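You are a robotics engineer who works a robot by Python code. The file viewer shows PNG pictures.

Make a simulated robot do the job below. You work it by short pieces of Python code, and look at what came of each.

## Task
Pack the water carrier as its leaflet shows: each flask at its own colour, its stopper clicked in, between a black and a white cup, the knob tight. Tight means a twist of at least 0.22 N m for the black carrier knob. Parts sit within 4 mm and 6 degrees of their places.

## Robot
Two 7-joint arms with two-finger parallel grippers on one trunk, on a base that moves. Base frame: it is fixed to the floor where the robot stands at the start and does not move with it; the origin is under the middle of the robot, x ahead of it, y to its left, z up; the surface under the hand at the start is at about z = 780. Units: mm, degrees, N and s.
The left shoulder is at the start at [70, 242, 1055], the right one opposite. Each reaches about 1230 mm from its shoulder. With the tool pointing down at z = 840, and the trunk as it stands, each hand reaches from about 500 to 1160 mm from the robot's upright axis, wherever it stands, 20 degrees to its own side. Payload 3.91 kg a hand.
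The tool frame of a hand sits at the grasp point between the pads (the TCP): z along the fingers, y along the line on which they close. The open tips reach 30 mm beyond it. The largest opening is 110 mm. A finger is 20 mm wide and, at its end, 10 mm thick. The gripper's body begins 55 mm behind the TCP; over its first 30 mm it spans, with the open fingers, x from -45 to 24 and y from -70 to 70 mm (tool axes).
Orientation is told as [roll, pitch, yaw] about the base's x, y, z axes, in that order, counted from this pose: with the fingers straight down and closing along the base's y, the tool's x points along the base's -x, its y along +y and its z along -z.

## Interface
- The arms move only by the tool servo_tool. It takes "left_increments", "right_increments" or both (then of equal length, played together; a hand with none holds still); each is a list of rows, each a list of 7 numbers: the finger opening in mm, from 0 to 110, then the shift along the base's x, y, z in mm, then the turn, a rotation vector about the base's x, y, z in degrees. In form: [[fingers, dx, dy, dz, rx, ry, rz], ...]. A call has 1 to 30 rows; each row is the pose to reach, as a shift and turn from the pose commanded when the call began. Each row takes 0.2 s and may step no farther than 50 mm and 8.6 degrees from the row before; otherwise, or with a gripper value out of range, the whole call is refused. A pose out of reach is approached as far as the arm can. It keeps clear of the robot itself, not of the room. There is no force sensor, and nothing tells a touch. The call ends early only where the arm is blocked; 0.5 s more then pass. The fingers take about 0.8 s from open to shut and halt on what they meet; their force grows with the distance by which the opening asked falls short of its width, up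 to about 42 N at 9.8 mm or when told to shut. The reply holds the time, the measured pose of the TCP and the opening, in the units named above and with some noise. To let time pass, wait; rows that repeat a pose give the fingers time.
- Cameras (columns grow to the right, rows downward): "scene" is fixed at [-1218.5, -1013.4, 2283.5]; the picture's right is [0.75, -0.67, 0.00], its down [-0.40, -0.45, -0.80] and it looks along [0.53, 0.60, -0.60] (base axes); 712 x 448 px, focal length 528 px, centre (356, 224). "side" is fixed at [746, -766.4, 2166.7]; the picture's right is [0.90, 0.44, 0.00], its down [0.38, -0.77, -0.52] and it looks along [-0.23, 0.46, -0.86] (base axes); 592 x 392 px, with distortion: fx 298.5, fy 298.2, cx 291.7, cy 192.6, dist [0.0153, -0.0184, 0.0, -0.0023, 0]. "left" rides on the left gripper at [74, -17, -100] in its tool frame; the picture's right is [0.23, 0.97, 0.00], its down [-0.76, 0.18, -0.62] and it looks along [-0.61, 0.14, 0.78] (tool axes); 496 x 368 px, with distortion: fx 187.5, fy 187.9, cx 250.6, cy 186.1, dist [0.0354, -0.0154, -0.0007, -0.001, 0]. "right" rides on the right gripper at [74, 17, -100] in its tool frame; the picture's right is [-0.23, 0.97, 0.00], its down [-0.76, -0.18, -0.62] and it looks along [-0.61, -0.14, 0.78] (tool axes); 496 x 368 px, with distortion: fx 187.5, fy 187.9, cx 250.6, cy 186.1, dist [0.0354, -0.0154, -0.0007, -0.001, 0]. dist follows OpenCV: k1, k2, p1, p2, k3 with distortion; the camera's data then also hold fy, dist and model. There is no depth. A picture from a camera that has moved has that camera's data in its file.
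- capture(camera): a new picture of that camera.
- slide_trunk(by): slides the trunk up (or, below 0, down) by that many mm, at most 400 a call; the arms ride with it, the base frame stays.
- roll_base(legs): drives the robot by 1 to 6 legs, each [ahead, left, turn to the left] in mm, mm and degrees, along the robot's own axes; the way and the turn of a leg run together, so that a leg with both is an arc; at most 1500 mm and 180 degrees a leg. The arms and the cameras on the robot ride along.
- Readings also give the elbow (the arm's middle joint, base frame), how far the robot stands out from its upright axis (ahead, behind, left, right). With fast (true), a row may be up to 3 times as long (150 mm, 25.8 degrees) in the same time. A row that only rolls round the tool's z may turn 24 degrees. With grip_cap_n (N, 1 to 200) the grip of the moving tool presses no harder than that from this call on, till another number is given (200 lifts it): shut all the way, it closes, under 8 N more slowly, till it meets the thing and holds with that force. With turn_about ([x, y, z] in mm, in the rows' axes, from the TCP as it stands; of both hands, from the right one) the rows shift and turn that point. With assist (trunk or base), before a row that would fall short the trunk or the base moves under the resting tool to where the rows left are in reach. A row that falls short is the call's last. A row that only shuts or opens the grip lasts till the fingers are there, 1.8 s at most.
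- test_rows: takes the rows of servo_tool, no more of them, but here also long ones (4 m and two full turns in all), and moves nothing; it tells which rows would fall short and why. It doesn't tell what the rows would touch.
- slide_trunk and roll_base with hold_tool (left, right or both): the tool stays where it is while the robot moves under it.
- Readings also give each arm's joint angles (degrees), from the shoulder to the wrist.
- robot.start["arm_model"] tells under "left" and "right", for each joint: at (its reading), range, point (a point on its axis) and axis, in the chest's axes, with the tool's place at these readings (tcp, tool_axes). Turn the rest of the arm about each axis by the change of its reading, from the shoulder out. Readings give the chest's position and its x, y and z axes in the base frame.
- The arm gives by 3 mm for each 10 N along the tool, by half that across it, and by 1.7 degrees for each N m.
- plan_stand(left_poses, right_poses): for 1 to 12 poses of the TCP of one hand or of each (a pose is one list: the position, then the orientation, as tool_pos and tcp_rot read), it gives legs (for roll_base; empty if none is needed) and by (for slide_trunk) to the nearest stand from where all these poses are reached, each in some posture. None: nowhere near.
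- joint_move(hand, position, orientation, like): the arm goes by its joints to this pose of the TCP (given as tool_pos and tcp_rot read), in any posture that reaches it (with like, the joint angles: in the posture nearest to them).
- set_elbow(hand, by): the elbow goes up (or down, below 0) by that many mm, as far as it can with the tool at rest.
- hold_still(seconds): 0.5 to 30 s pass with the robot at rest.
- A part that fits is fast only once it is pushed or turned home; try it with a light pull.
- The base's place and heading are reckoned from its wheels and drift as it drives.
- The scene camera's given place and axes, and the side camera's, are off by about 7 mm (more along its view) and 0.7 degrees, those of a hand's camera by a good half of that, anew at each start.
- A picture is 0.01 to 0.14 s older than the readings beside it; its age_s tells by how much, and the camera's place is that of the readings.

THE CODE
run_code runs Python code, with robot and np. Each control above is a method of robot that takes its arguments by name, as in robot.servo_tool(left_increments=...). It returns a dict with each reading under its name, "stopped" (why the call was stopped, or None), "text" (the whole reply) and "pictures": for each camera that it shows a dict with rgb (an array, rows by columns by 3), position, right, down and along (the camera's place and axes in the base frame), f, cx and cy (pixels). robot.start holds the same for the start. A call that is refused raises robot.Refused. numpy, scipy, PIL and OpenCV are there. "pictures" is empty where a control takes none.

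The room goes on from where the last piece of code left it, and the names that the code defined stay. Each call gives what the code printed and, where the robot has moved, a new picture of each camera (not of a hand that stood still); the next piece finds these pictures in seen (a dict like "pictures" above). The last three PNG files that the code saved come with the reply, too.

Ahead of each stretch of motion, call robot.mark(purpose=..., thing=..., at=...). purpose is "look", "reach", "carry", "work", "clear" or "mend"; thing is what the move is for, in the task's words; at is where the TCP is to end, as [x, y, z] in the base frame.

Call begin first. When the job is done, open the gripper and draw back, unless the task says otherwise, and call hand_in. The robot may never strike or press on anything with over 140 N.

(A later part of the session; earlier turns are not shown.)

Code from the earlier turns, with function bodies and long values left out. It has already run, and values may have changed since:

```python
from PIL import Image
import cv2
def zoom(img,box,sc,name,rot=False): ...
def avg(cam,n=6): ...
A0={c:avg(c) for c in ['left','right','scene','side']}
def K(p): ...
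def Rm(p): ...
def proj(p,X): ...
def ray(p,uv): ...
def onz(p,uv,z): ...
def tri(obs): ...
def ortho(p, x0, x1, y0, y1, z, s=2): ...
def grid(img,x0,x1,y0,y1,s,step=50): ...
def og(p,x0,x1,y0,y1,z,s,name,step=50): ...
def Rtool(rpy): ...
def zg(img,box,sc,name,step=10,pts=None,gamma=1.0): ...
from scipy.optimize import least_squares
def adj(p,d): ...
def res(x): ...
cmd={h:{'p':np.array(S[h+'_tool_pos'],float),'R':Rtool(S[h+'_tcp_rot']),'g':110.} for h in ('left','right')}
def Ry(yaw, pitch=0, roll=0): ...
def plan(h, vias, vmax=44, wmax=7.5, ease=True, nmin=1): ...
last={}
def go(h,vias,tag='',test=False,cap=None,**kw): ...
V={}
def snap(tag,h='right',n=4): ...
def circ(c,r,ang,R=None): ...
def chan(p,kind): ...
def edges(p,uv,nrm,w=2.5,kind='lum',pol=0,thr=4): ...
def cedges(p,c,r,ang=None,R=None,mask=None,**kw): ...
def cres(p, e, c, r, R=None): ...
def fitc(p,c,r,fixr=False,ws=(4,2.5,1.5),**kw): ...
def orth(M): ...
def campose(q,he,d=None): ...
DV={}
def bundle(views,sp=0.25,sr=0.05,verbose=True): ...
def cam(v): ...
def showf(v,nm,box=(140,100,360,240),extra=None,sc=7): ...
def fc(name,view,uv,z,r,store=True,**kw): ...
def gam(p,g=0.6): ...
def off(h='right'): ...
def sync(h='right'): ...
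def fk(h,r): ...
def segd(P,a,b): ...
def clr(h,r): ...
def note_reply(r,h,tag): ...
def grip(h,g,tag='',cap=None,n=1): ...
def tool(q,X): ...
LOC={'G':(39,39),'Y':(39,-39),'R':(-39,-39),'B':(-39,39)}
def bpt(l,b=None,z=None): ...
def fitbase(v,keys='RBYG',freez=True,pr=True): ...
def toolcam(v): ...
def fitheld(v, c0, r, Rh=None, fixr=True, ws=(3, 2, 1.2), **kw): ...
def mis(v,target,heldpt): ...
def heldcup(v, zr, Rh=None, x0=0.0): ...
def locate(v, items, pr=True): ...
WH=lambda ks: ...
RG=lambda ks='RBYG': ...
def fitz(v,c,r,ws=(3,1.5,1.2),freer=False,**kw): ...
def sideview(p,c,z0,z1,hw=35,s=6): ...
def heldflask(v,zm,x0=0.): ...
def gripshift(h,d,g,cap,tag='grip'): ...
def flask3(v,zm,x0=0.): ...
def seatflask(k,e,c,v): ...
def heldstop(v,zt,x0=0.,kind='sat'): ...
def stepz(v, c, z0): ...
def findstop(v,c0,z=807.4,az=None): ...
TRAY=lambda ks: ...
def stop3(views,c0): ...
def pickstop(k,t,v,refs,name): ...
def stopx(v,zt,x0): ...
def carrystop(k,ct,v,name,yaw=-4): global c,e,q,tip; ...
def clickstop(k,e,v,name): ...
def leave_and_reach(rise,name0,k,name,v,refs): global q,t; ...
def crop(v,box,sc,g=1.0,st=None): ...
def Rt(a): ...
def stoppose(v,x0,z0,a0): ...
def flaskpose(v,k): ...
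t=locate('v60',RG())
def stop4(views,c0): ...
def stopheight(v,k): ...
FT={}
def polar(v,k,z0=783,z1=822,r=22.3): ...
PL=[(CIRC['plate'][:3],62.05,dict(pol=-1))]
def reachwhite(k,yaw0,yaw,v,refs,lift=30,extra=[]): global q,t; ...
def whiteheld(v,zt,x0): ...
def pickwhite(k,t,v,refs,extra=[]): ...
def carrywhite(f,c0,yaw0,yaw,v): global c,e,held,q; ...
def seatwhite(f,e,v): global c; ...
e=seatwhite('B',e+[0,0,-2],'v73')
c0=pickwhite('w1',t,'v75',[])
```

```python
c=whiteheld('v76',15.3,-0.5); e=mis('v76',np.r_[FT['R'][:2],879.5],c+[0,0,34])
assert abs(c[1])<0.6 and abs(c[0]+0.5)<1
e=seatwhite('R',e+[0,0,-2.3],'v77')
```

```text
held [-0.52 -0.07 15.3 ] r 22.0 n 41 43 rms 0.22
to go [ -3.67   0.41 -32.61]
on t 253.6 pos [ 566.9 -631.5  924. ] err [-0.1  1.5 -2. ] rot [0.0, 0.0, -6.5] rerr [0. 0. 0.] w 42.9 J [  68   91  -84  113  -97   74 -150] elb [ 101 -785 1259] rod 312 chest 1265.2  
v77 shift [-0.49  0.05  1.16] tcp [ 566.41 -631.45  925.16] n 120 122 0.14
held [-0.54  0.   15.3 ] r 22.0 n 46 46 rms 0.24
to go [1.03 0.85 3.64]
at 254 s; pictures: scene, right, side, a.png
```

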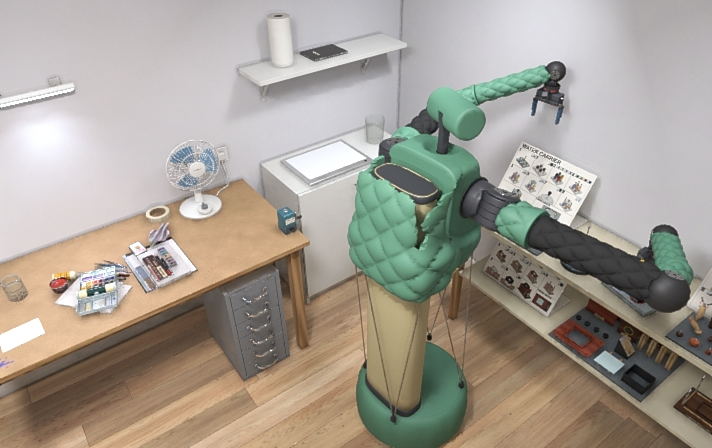

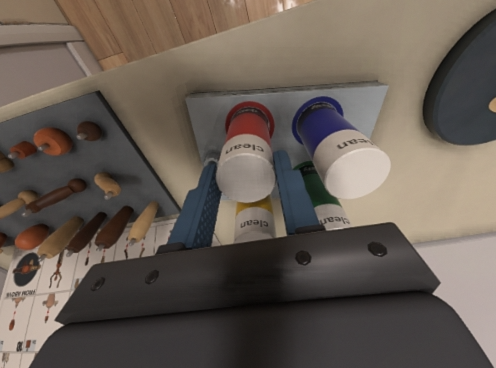

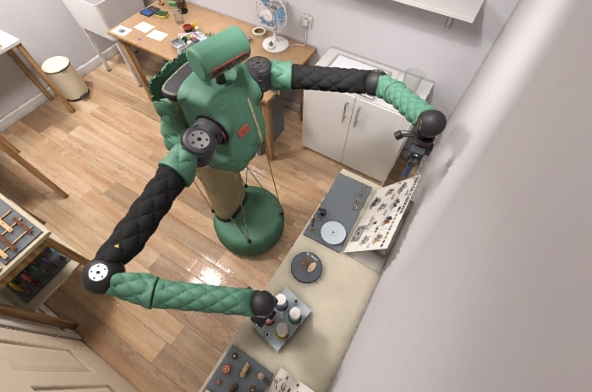

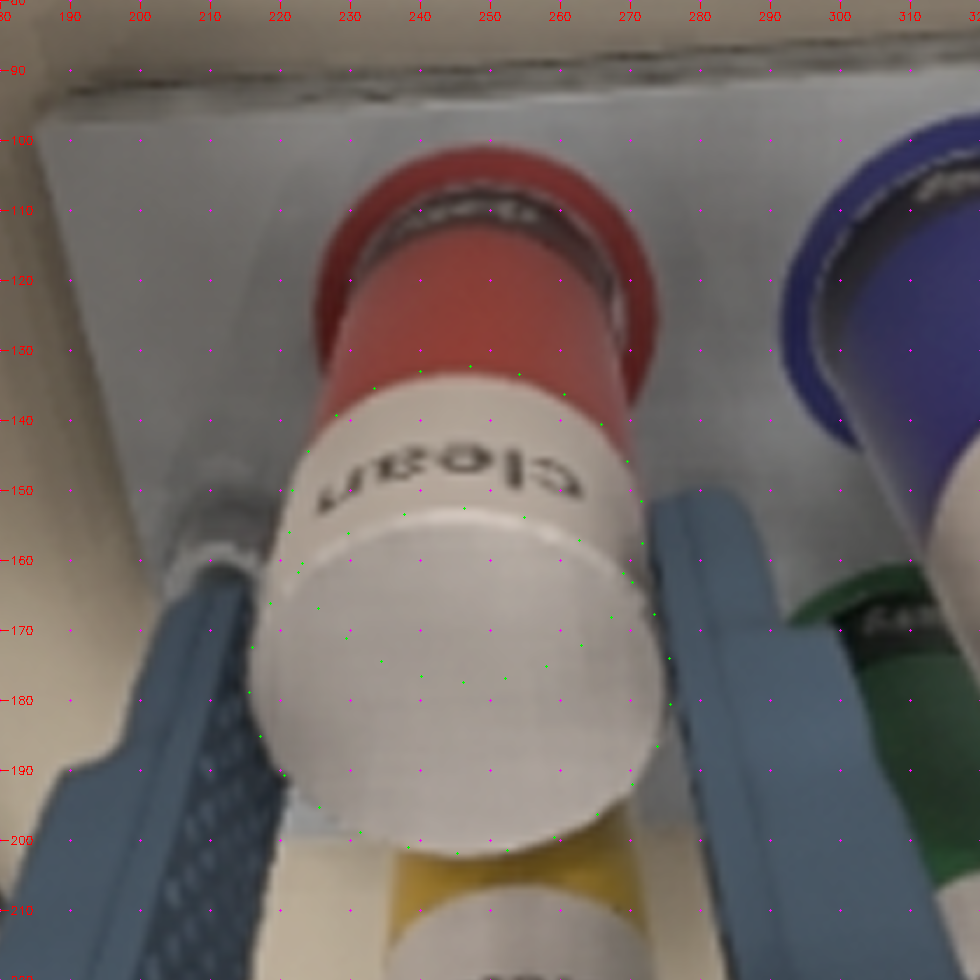

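```python
robot.mark(purpose='clear',thing='white cup',at=[567,-631,975])
grip('right',55,'open')
q=snap('v78'); locate('v78',RG())
for k,vs in(('R',['v78']),('B',['v76','v78']),('G',['v68','v72','v65']),('Y',['v72','v76'])):
    for v in vs:
        m,rr,ee,s_=fitc(cam(v),[*FT[k][:2],910],22,kind='lum',pol=0); print(k,v,np.round(m-bpt(LOC[k],z=910),2),round(rr,2),len(ee),round(s_,2))
# plate boss
def multi(views,c0,r0,ws=(3,2,1.2),**kw):
    x=np.r_[c0,r0]
    for w in ws:
        E=[(cam(v),cedges(cam(v),x[:3],x[3],w=w,**kw)) for v in views]
        s=least_squares(lambda x:np.concatenate([cres(p,e,x[:3],x[3]) for p,e in E if len(e)]),x,loss='cauchy',f_scale=0.3); x=s.x
    print(np.round(x,2),[len(e) for p,e in E],round(np.sqrt(np.mean(s.fun**2)),2)); return x
print('hole'); multi(['v10','v39','v40','v46','v1'],[664.7,-140.2,805.5],4.3,pol=1)
print('rim'); multi(['v10','v39','v40','v46','v1'],[665,-140.4,801.7],62,pol=-1)
zg(V['v40']['rgb'],(65,125,145,195),14,'a.png')
Image.fromarray(np.hstack([sideview(cam(v),[664.9,-140.3],780,830,hw=25,s=10) for v in('v40','v10','v46')])).save('b.png')
for v in('v40','v10','v46'): p=cam(v)['position']; print(v,p[2],np.linalg.norm(p[:2]-[664.9,-140.3]))
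```

```text
open t 254.2 pos [ 567.2 -631.7  924.2] err [ 0.2  1.3 -1.8] rot [0.1, 0.1, -6.5] rerr [ 0.1  0.1 -0. ] w 55.2 J [  68   91  -84  113  -97   74 -150] elb [ 103 -786 1258] rod 313 chest 1265.2  
v78 shift [-0.32 -0.09  1.04] tcp [ 566.88 -631.79  925.24] n 126 128 0.13
R v78 [-0.86 -1.    0.  ] 21.78 48 0.25
B v76 [-0.58 -1.02  0.  ] 21.83 55 0.15
B v78 [-0.59 -1.16  0.  ] 21.88 54 0.19
G v68 [ 0.23 -0.59  0.  ] 21.76 54 0.23
G v72 [ 0.99 -0.14  0.  ] 21.5 28 0.31
G v65 [ 0.1  -0.66  0.  ] 21.74 44 0.33
Y v72 [-0.17  1.44  0.  ] 21.31 37 0.29
Y v76 [1.1  0.42 0.  ] 21.66 37 0.37
hole
[ 665.04 -140.12  805.41    4.5 ] [60, 60, 60, 60, 60] 0.24
rim
[ 665.12 -140.31  801.74   62.02] [35, 60, 53, 35, 60] 0.24
v40 923.1963321102075 124.22843056239309
v10 956.3646601935434 232.86825947329376
v46 939.828531011314 213.7041038290862
at 254 s; pictures: scene, right, side, a.png, b.png
```

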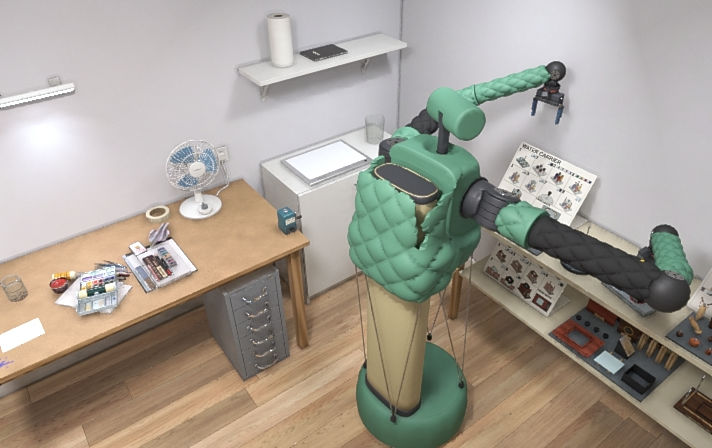

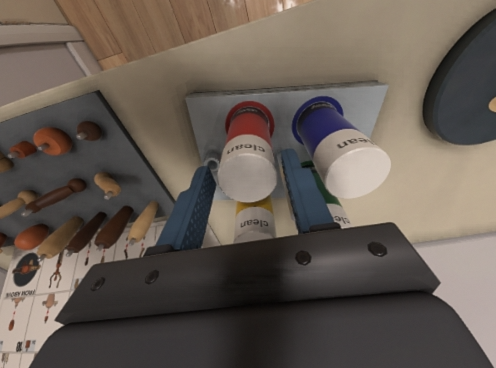

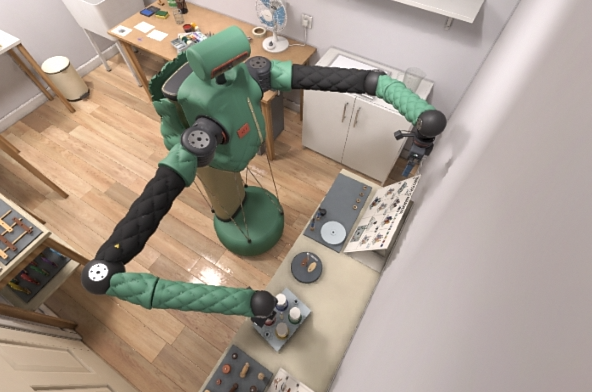

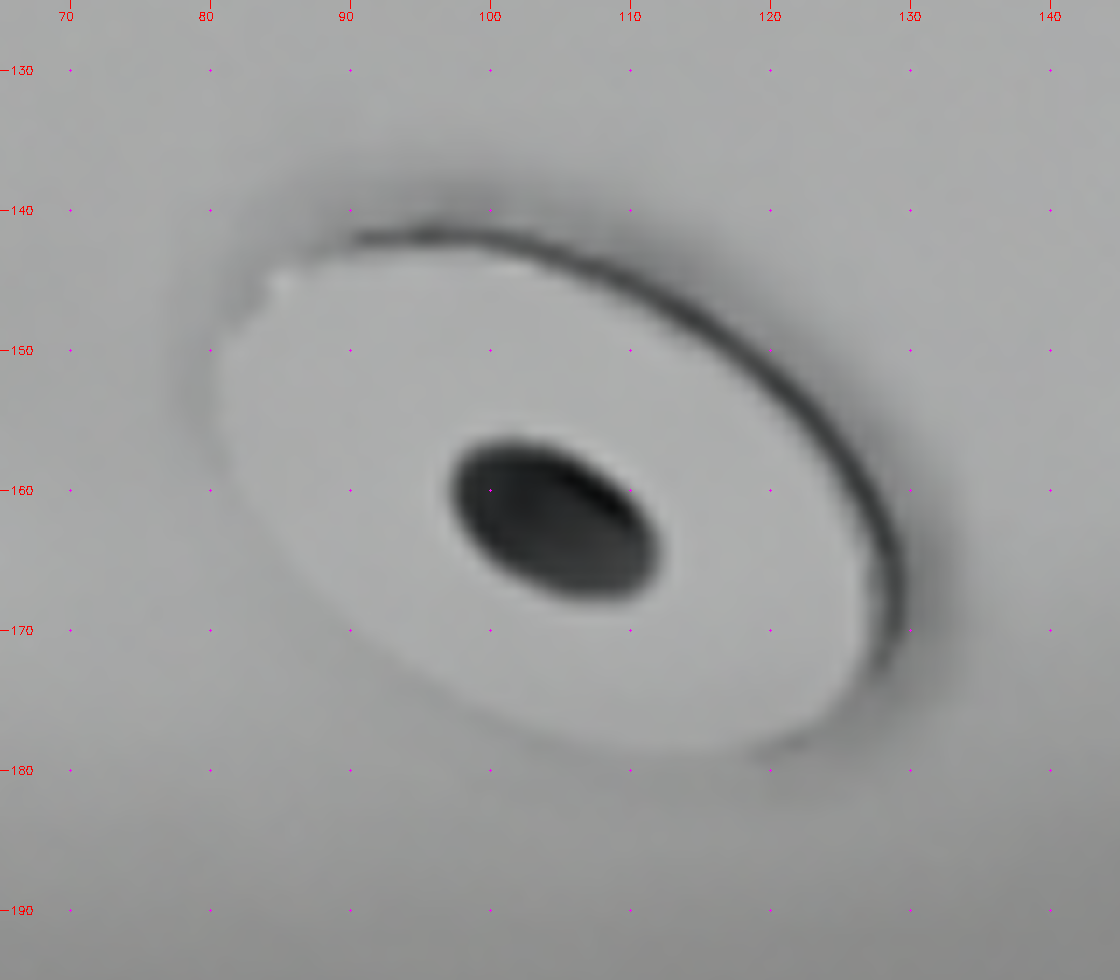

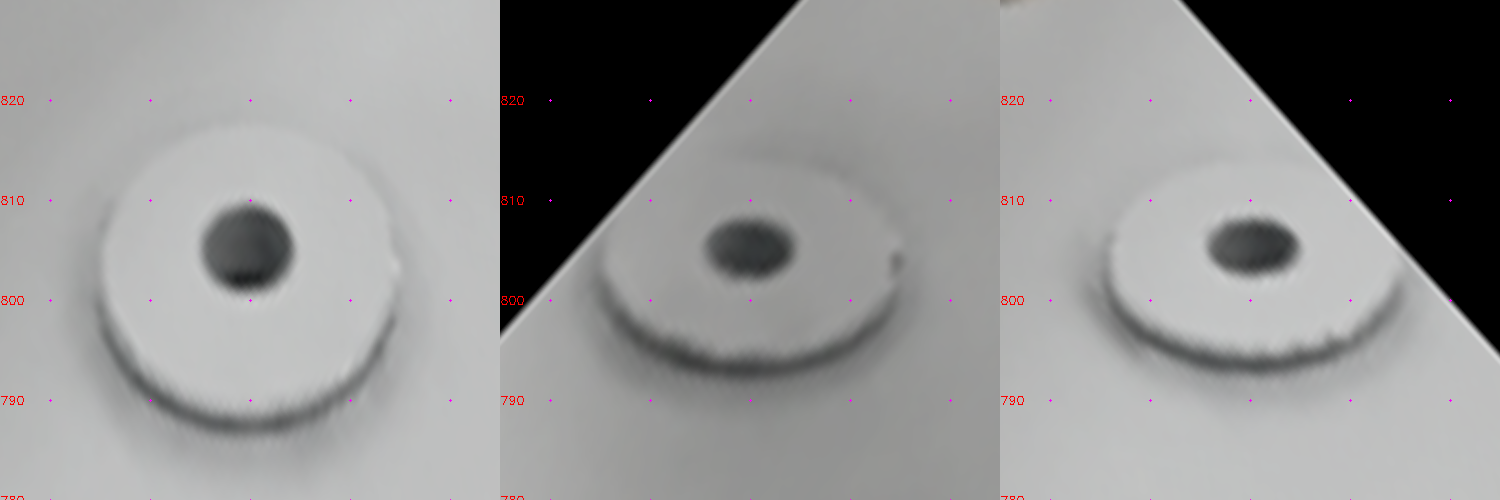

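```python
p_before=last['right'][0].copy(); pl_before=last['left'][0].copy()
robot.mark(purpose='clear',thing='white cup',at=[567,-632,1024])
r=robot.slide_trunk(by=100); cmd['right']['p']=cmd['right']['p']+[0,0,100]; cmd['left']['p']=cmd['left']['p']+[0,0,100]
note_reply(r,'right','trunk')
q=snap('v79')
PC=np.array([665.05,-140.2,805.4]); G=PC+[0,0,27]; Rk=Ry(-65)
robot.mark(purpose='reach',thing='plate',at=G.tolist())
p0=cmd['right']['p']
vias=[((600,-480,1048),Ry(-18),48),((635,-340,1050),Ry(-35),44),((G[0]-2,G[1]-18,975),Ry(-62),42),((G[0],G[1]-1,910),Rk),(G+[0,-1,14],Rk)]
go('right',vias,test=True)
go('right',vias,'overplate')
q=snap('v80'); t=locate('v80',PL+[(PC,4.5,dict(pol=1))]); print(tool(dict(q,tcp=t),PC))
zg(q['rgb'],(150,90,350,230),7,'a.png',pts=proj(cam('v80'),np.vstack([circ(PC,15,np.arange(0,360,15.)),circ(PC,4.5,np.arange(0,360,30.))])))
```

```text
trunk t 256.0 pos [ 568.6 -631.8 1024.2] err [ 1.6  1.2 -1.8] rot [0.1, 0.1, -6.5] rerr [ 0.1  0.1 -0. ] w 55.2 J [  68   91  -84  113  -97   75 -150] elb [  99 -784 1355] rod 367 chest 1361.7  
17 every row is in reach
overplate t 259.7 pos [ 666.6 -138.5  844.9] err [ 1.6  2.7 -1.5] rot [0.0, -0.1, -64.7] rerr [-0.1 -0.   0.3] w 42.0 J [  60   42  -88  108 -118   79  -47] elb [ 438 -577 1151] rod 108 chest 1364.5  
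v80 shift [-1.16  0.79  0.06] tcp [ 665.44 -137.71  844.96] n 106 113 0.19
[-2.01358108 -1.41272318 39.5674786 ]
at 260 s; pictures: scene, right, left, side, a.png
```

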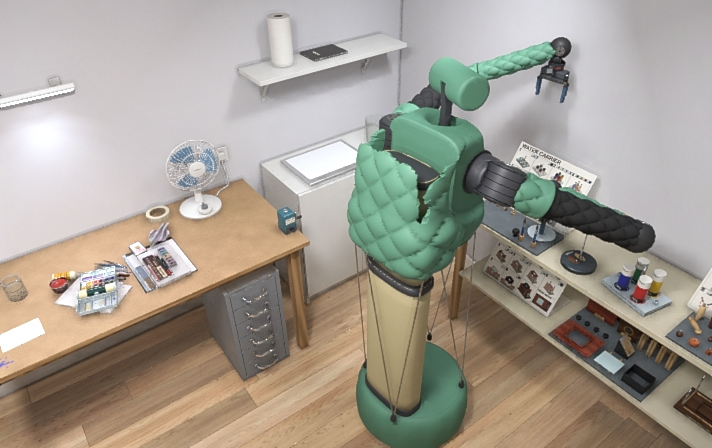

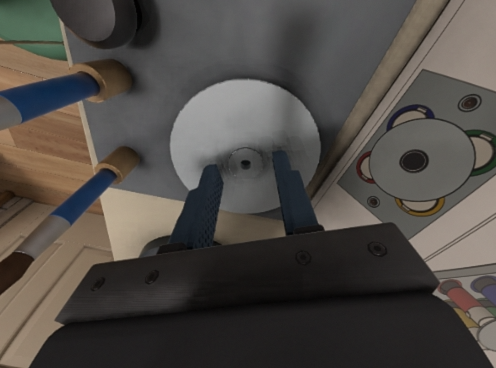

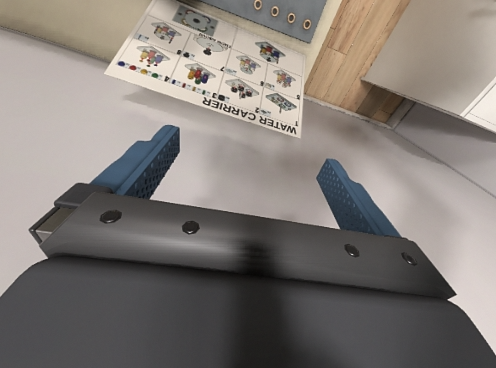

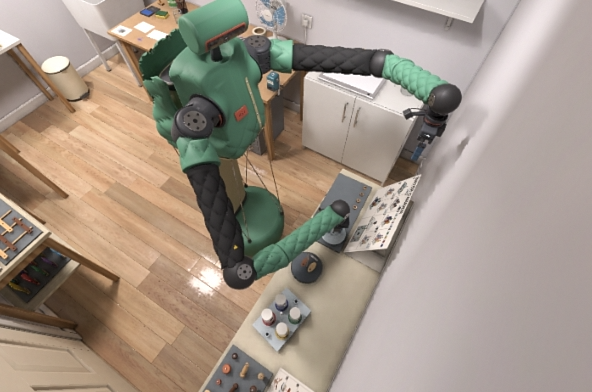

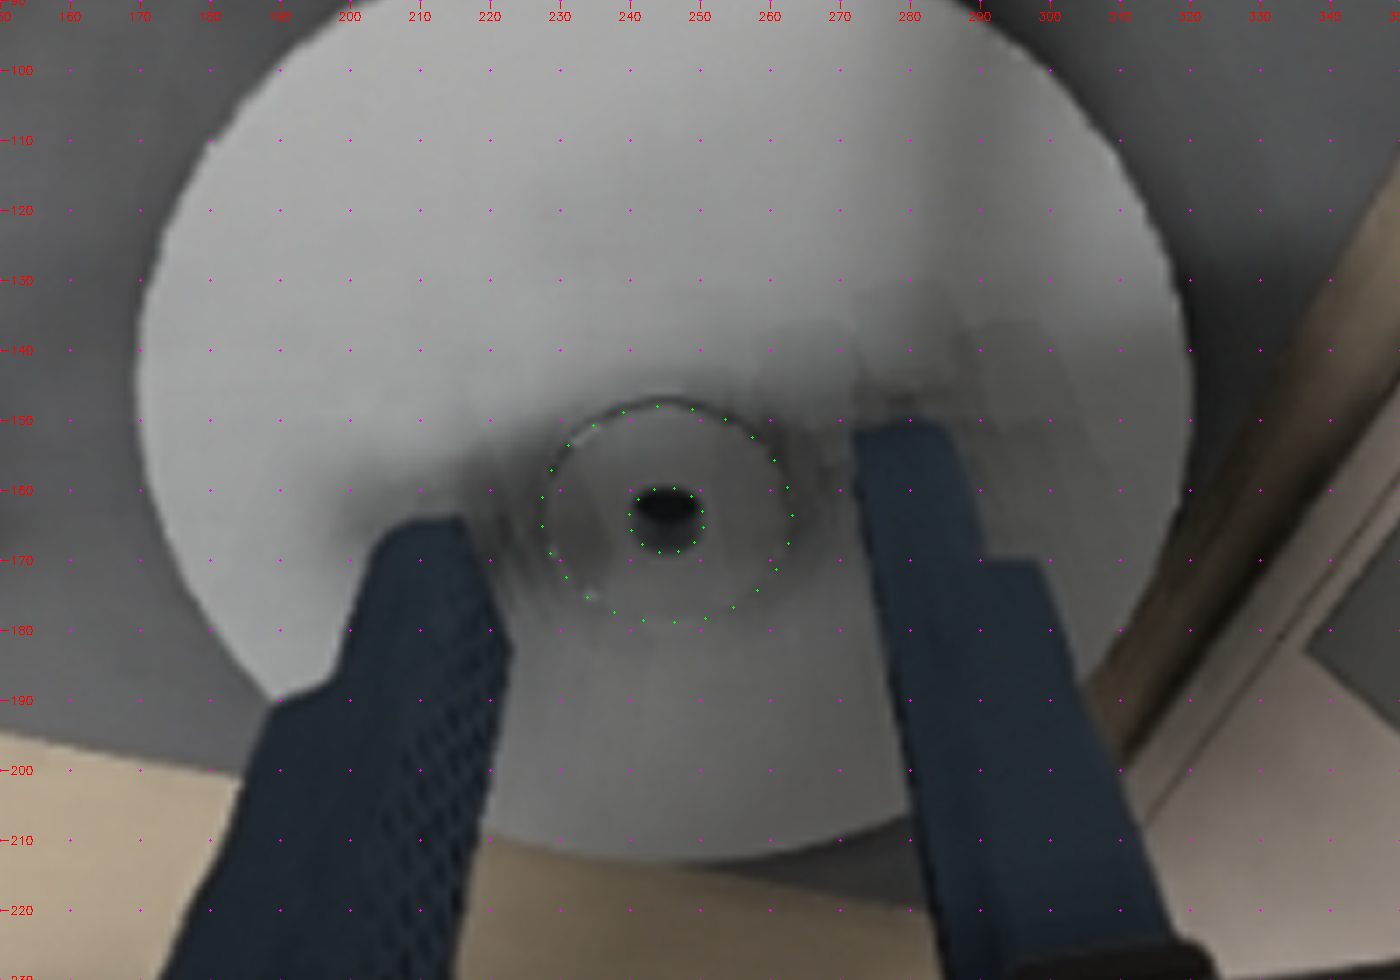

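```python
d=np.r_[PC[:2],830.8]-t; p0=cmd['right']['p']
go('right',[(p0+d*[1,1,0.45],None,38),(p0+d,)],'touch',vmax=5)
q=snap('v81'); t=locate('v81',PL+[(PC,4.5,dict(pol=1))]); print(tool(dict(q,tcp=t),PC))
zg(q['rgb'],(190,130,310,220),11,'a.png',gamma=0.8)
zg(V['v80']['rgb'],(330,60,496,250),6,'b.png',gamma=0.8)
```

```text
touch t 261.0 pos [ 664.6 -143.5  833. ] err [-0.1  0.2  0.8] rot [0.0, 0.0, -64.8] rerr [0.  0.  0.2] w 38.1 J [  59   42  -88  107 -119   78  -48] elb [ 436 -577 1143] rod 99 chest 1364.5  
v81 shift [-0.11  1.27  0.2 ] tcp [ 664.49 -142.23  833.2 ] n 107 113 0.21
[ 1.59734423  1.36590004 27.79570851]
at 261 s; pictures: scene, right, side, a.png, b.png
```

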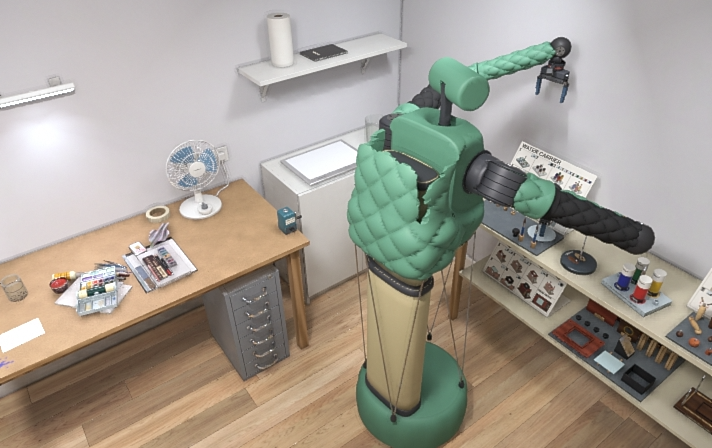

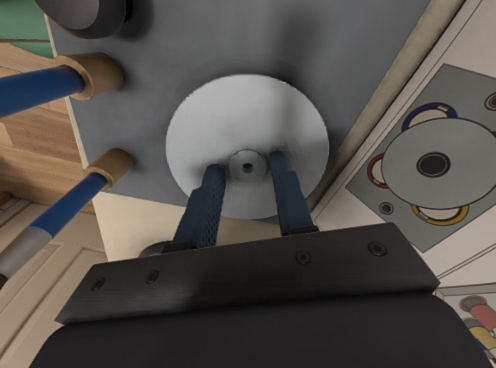

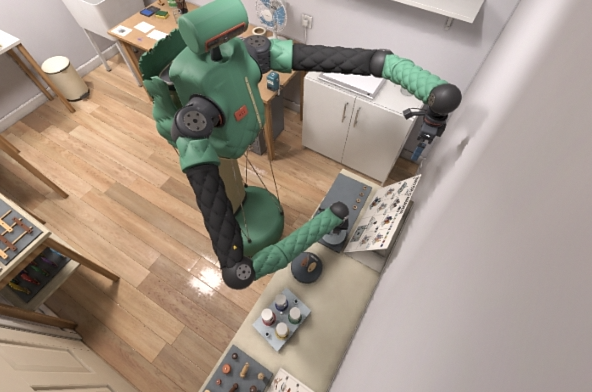

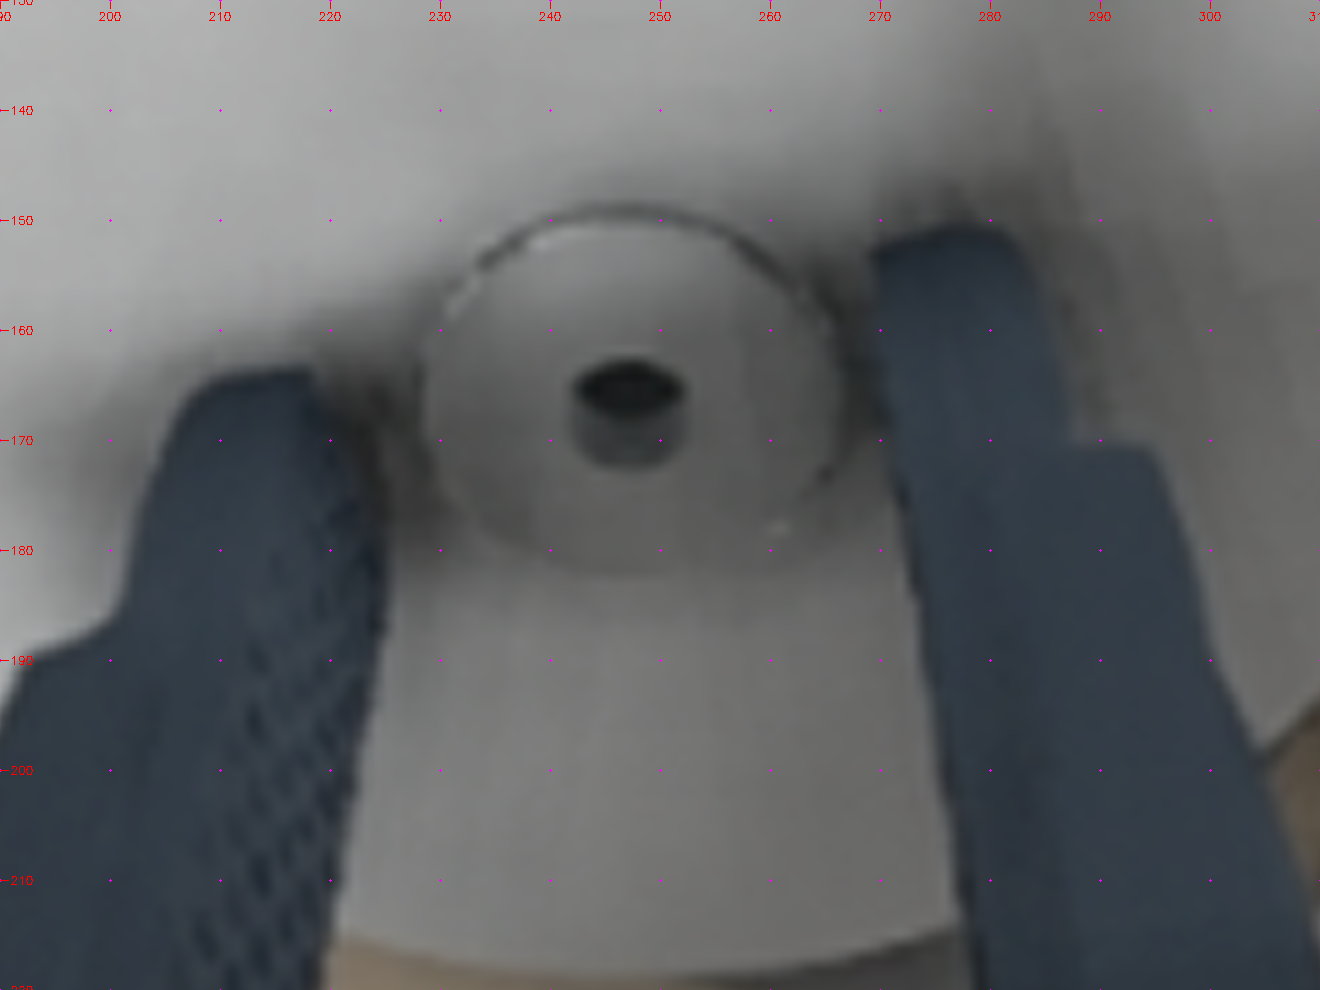

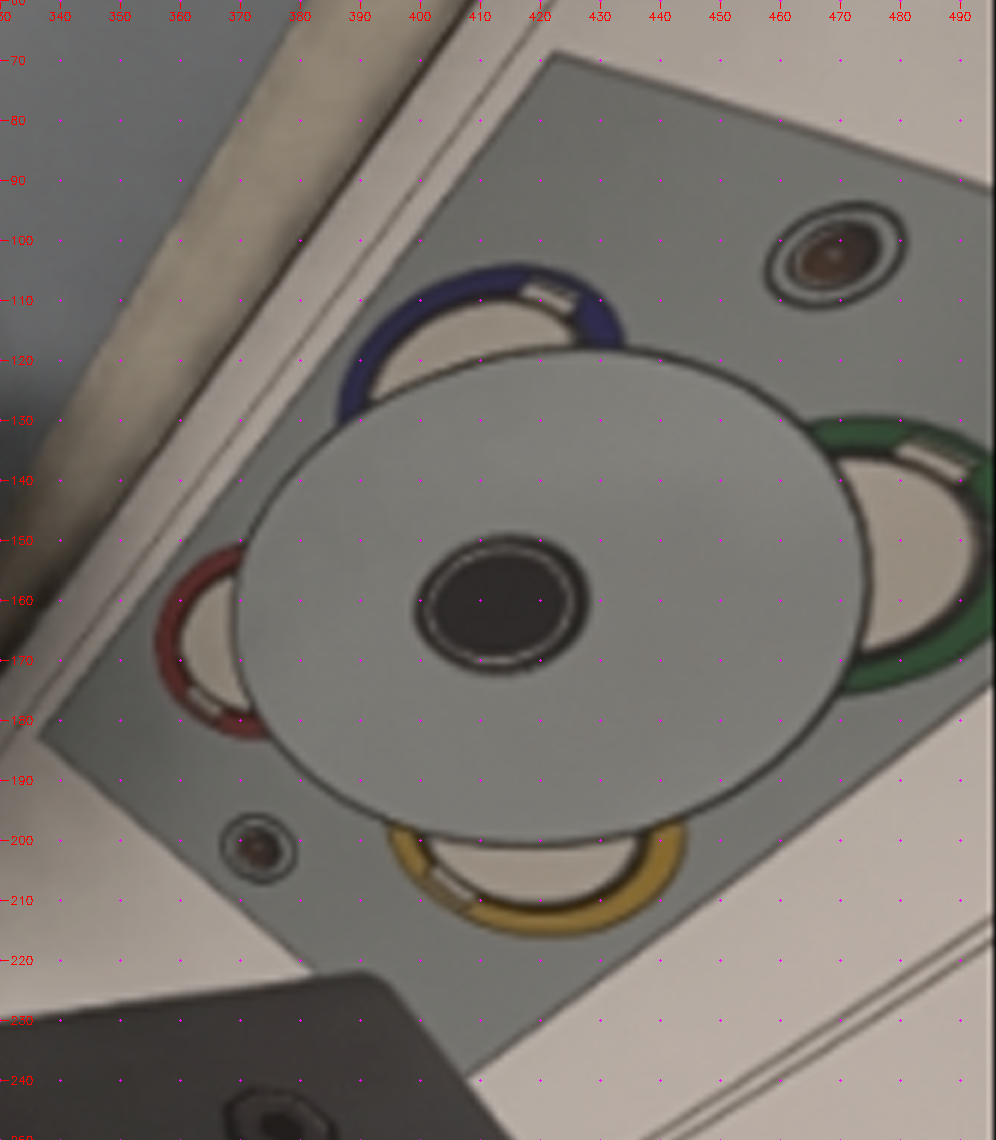

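```python
snap('v81b',n=10); DV['v81b']=DV['v81']
def undist(p,uv):
    return cv2.undistortPointsIter(np.array(uv,float).reshape(-1,1,2),K(p),np.array(p['dist'],float),None,None,(3,50,1e-9)).reshape(-1,2)
def rectify(p,src,dst,box,s):
    H,_=cv2.findHomography(np.array(dst,float),undist(p,src))
    X,Y=np.meshgrid(np.arange(box[0],box[1],1/s),np.arange(box[3],box[2],-1/s))
    n=cv2.perspectiveTransform(np.stack([X,Y],-1).reshape(-1,1,2),H).reshape(-1,2)
    pp=dict(p,position=np.zeros(3),right=[1,0,0],down=[0,1,0],along=[0,0,1])
    uv=proj(pp,np.c_[n,np.ones(len(n))]).reshape(*X.shape,2).astype(np.float32)
    return cv2.remap(gam(p,0.7)['rgb'],uv[...,0],uv[...,1],cv2.INTER_CUBIC)
im=rectify(V['v80'],[(422.3,68.3),(336.3,182.7),(469,102.5),(373,201.5),(413.7,160.8)],[(-105,-73),(105,-73),(-87.7,0),(87.7,0),(0,0)],(-115,115,-85,85),6)
Image.fromarray(im).save('a.png')
zoom(A0['left']['rgb'],(195,112,272,172),16,'b.png',True)
zg(V['v46']['rgb'],(280,190,400,245),10,'c.png')
for v in('v39','v40','v50','v54','v51','v55','v14','v2'):
    print(v,np.round(proj(cam(v),[[800,110,815]])))
```

```text
v39 [[447. 212.]]
v40 [[456. 224.]]
v50 [[248. 238.]]
v54 [[206. 240.]]
v51 [[246. 245.]]
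v55 [[203. 257.]]
v14 [[385. 221.]]
v2 [[373. 201.]]
at 261 s; pictures: a.png, b.png, c.png
```

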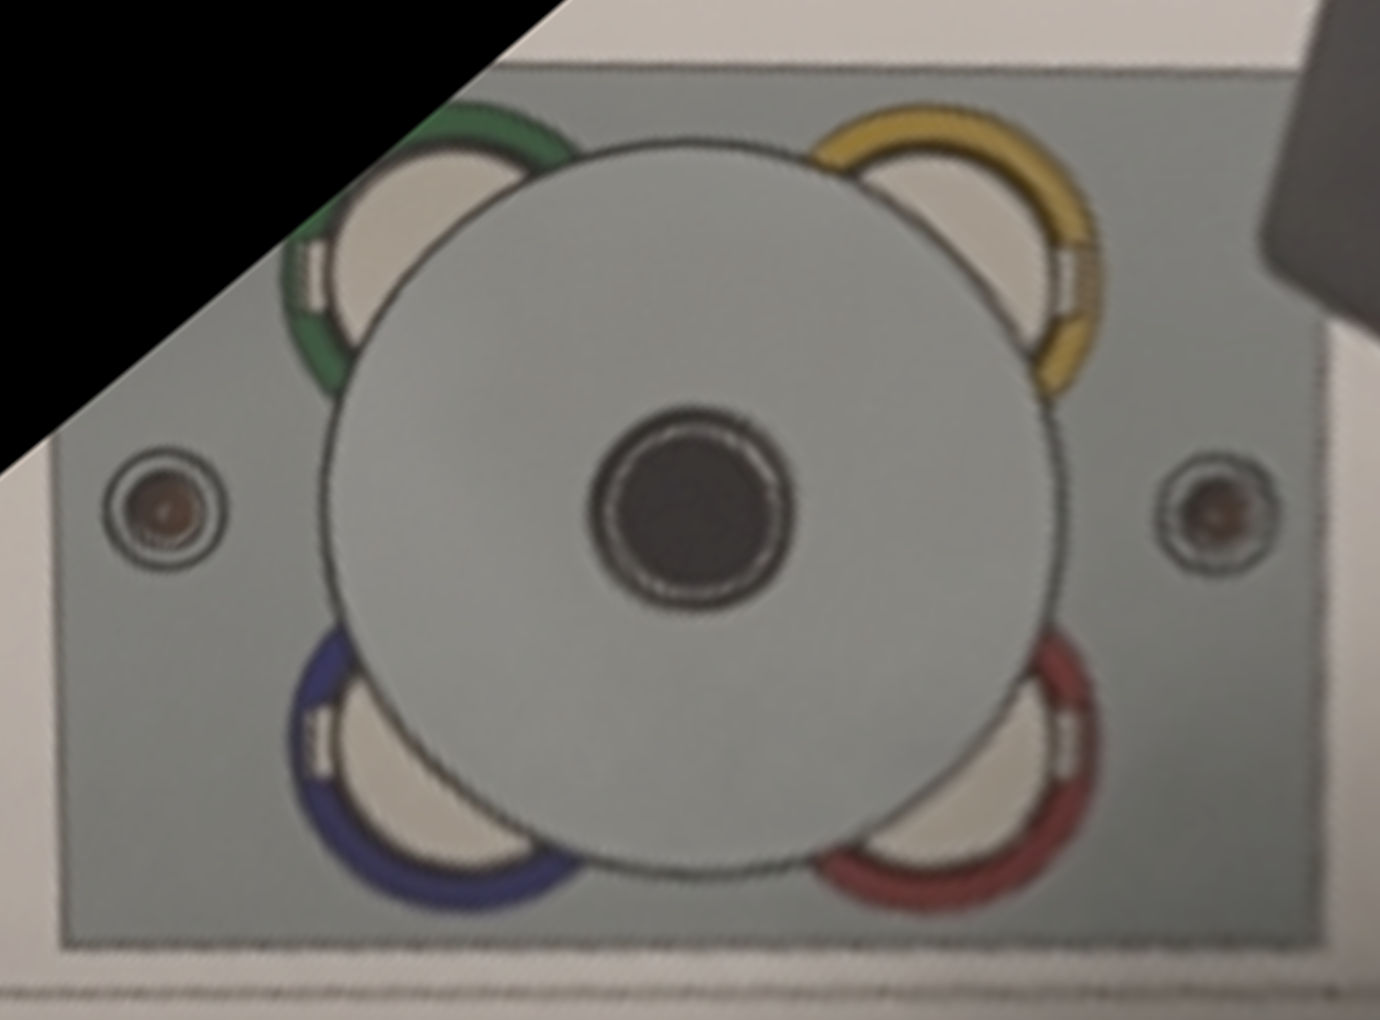

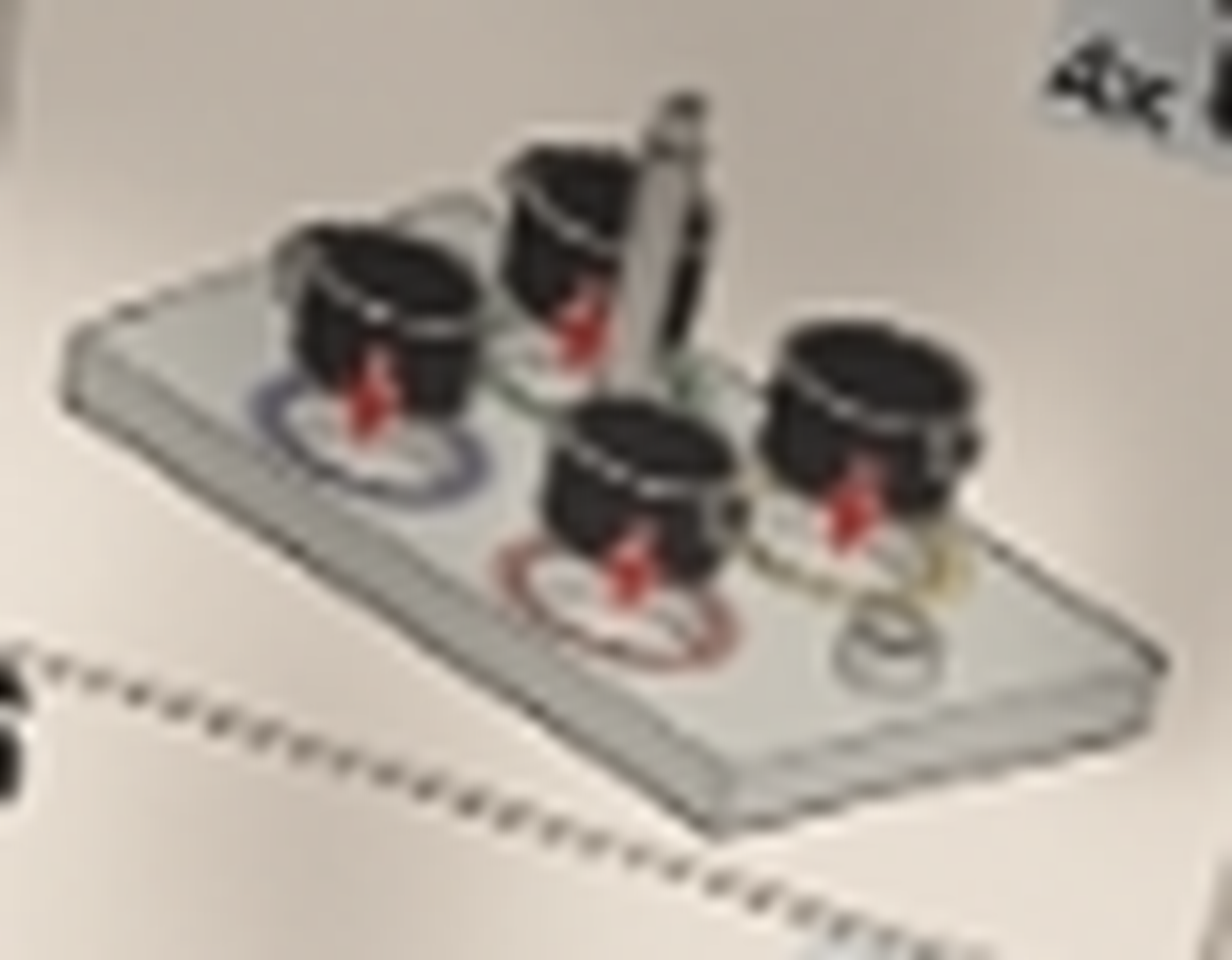

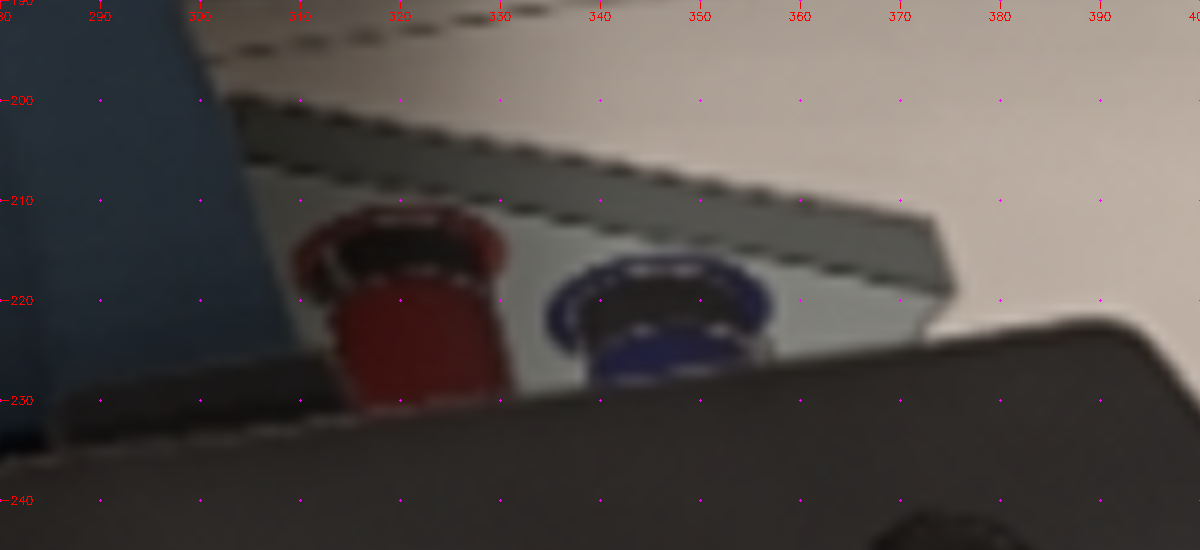

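```python
import inspect
print(list(V.keys()))
print(last['r']['text'][:2000])
from PIL import Image
for c in ['side','scene','left','right']:
    r=robot.capture(camera=c)
    p=r['pictures'][c]
    Image.fromarray(p['rgb']).resize((p['rgb'].shape[1]*2,p['rgb'].shape[0]*2),Image.LANCZOS).save(f'/tmp/c_{c}.png')
```

```text
['s0', 'v1', 'v2', 'v3', 'v4', 'v5', 'v6', 'v7', 'v8', 'v9', 'v10', 'v11', 'v12', 'v13', 'v14', 'v15', 'v16', 'v17', 'v18', 'v19', 'v20', 'v21', 'v22', 'v23', 'v24', 'v25', 'v26', 'v27', 'v28', 'v29', 'v30', 'v31', 'v32', 'v33', 'v34', 'v35', 'v36', 'v37', 'v38', 'v39', 'v40', 'v41', 'v42', 'v43', 'v44', 'v45', 'v46', 'v47', 'v48', 'v49a', 'v49b', 'v49c', 'v50', 'v51', 'v52', 'v53a', 'v53b', 'v53c', 'v54', 'v55', 'v56', 'v57a', 'v57b', 'v57c', 'v57d', 'v58', 'v59', 'v59b', 'v59c', 'v60', 'v61', 'v62', 'v63', 'v64', 'v65', 'v66', 'v67', 'v68', 'v69', 'v70', 'v71', 'v72', 'v73', 'v74', 'v75', 'v76', 'v77', 'v78', 'v79', 'v80', 'v81', 'v81b']
clock: 261.0
left_tool_pos: [847.1, 57.0, 1368.0]
left_tcp_rot: [0.0, 0.1, 0.0]
left_gripper_width: 109.9
left_joint angles: [87.8, 24.5, -64.3, 86.4, 85.6, -114.4, 60.4]
left_elbow: [573.1, 435.8, 1361.8]
right_tool_pos: [664.6, -143.5, 833.0]
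right_tcp_rot: [0.0, 0.0, -64.8]
right_gripper_width: 38.1
right_joint angles: [59.0, 42.0, -88.5, 106.7, -118.6, 78.4, -47.8]
right_elbow: [435.9, -577.0, 1143.4]
right joints allow a turn about the tool's z of: [260.0, -130.0]
trunk travel left (down, up): [-810.0, 130.0]
robot x, y, heading: [-0.5, 2.0, -0.5]
stands out: [911.0, 270.0, 532.0, 658.0]
chest position: [14.1, -1.5, 1364.5]
chest axes: [[0.9999, 0.0, -0.0101], [0.0, 1.0, 0.001], [0.0101, -0.001, 0.9999]]
at 261 s; pictures: c_scene.png, c_left.png, c_right.png
```

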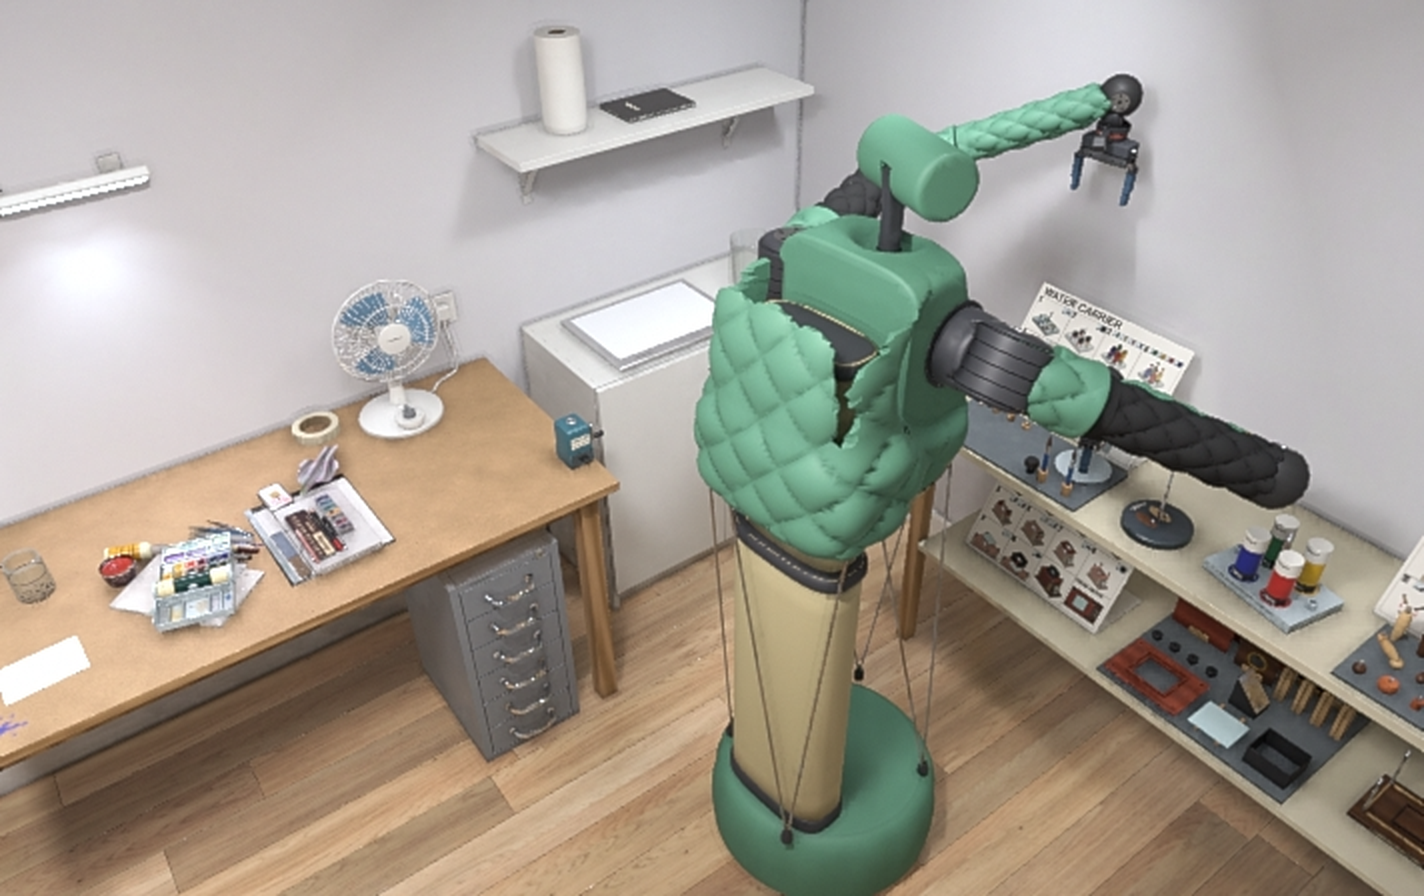

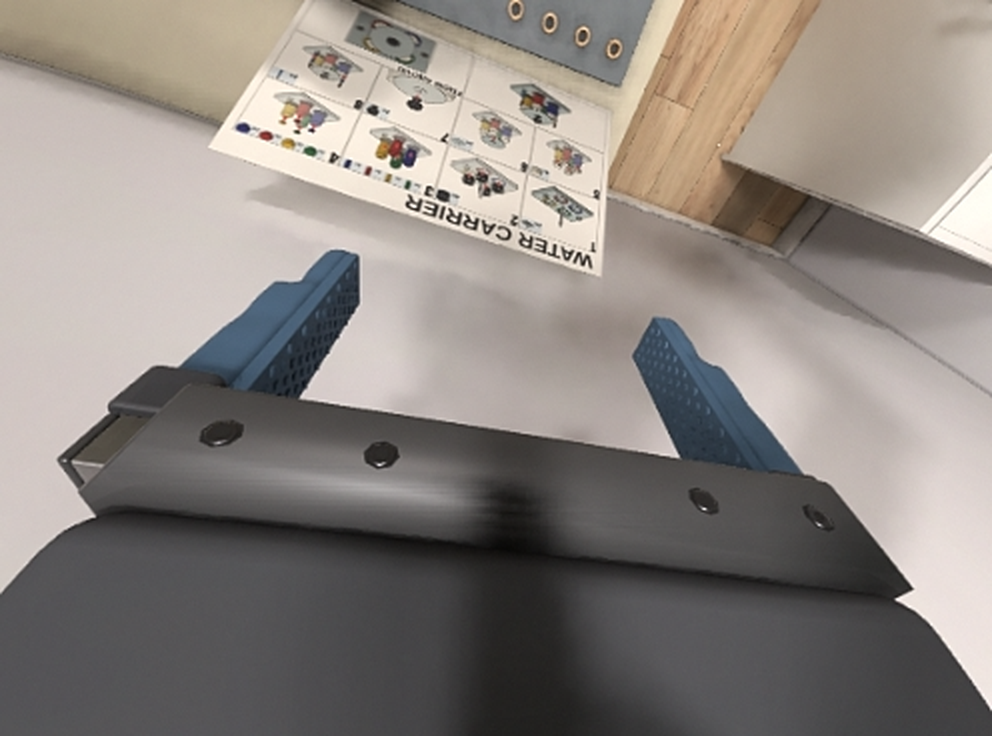

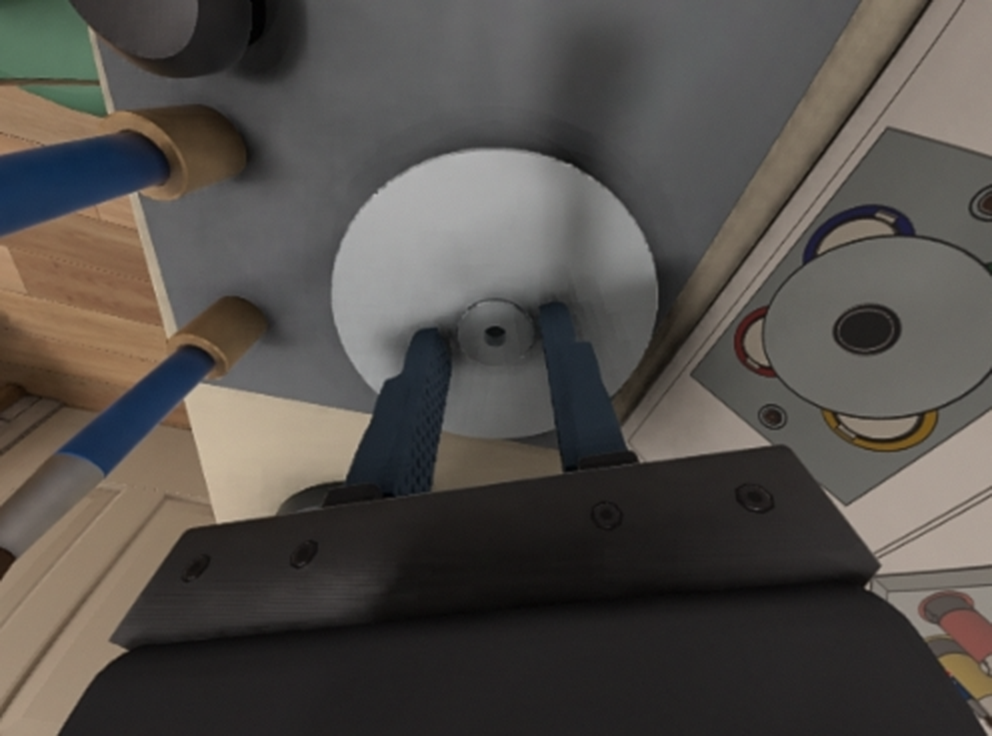

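```python
print(type(V['v80']), V['v80'].keys() if hasattr(V['v80'],'keys') else '')
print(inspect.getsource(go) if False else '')
def show(tag,name,sc=2,gamma=1.0):
    p=cam(V[tag]) if False else None
v=V['v80']
for k in v: 
    try: print(k, type(v[k]))
    except: pass
```

```text
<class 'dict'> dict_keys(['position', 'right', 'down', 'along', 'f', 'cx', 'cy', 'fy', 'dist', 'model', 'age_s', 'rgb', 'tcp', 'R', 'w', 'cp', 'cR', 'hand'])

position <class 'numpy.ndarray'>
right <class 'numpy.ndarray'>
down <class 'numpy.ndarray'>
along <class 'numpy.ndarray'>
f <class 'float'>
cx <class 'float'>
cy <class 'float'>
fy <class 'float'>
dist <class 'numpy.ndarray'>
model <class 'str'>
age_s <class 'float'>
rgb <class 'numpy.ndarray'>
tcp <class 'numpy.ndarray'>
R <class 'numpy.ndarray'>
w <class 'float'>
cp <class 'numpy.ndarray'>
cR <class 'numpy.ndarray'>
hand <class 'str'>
at 261 s; pictures: none, as the robot has not moved
```

```python
def sv(tag,name,sc=2,g=1.0,box=None):
    a=np.asarray(V[tag]['rgb']).astype(float)
    a=255*(a/255)**(1/g)
    im=Image.fromarray(np.clip(a,0,255).astype(np.uint8))
    if box: im=im.crop(box)
    im.resize((int(im.width*sc),int(im.height*sc)),Image.LANCZOS).save(name)
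for t in ['v76','v77','v78','v79','v80']:
    print(t,V[t]['tcp'].round(1))
sv('v80','/tmp/a.png',2.5,1.3); sv('v79','/tmp/b.png',2.5,1.3); sv('v78','/tmp/c.png',2.5,1.3)
```

```text
v76 [ 570.  -631.1  961.3]
v77 [ 566.9 -631.5  924. ]
v78 [ 567.2 -631.7  924.2]
v79 [ 568.6 -631.8 1024.2]
v80 [ 666.6 -138.5  844.9]
at 261 s; pictures: a.png, b.png, c.png
```

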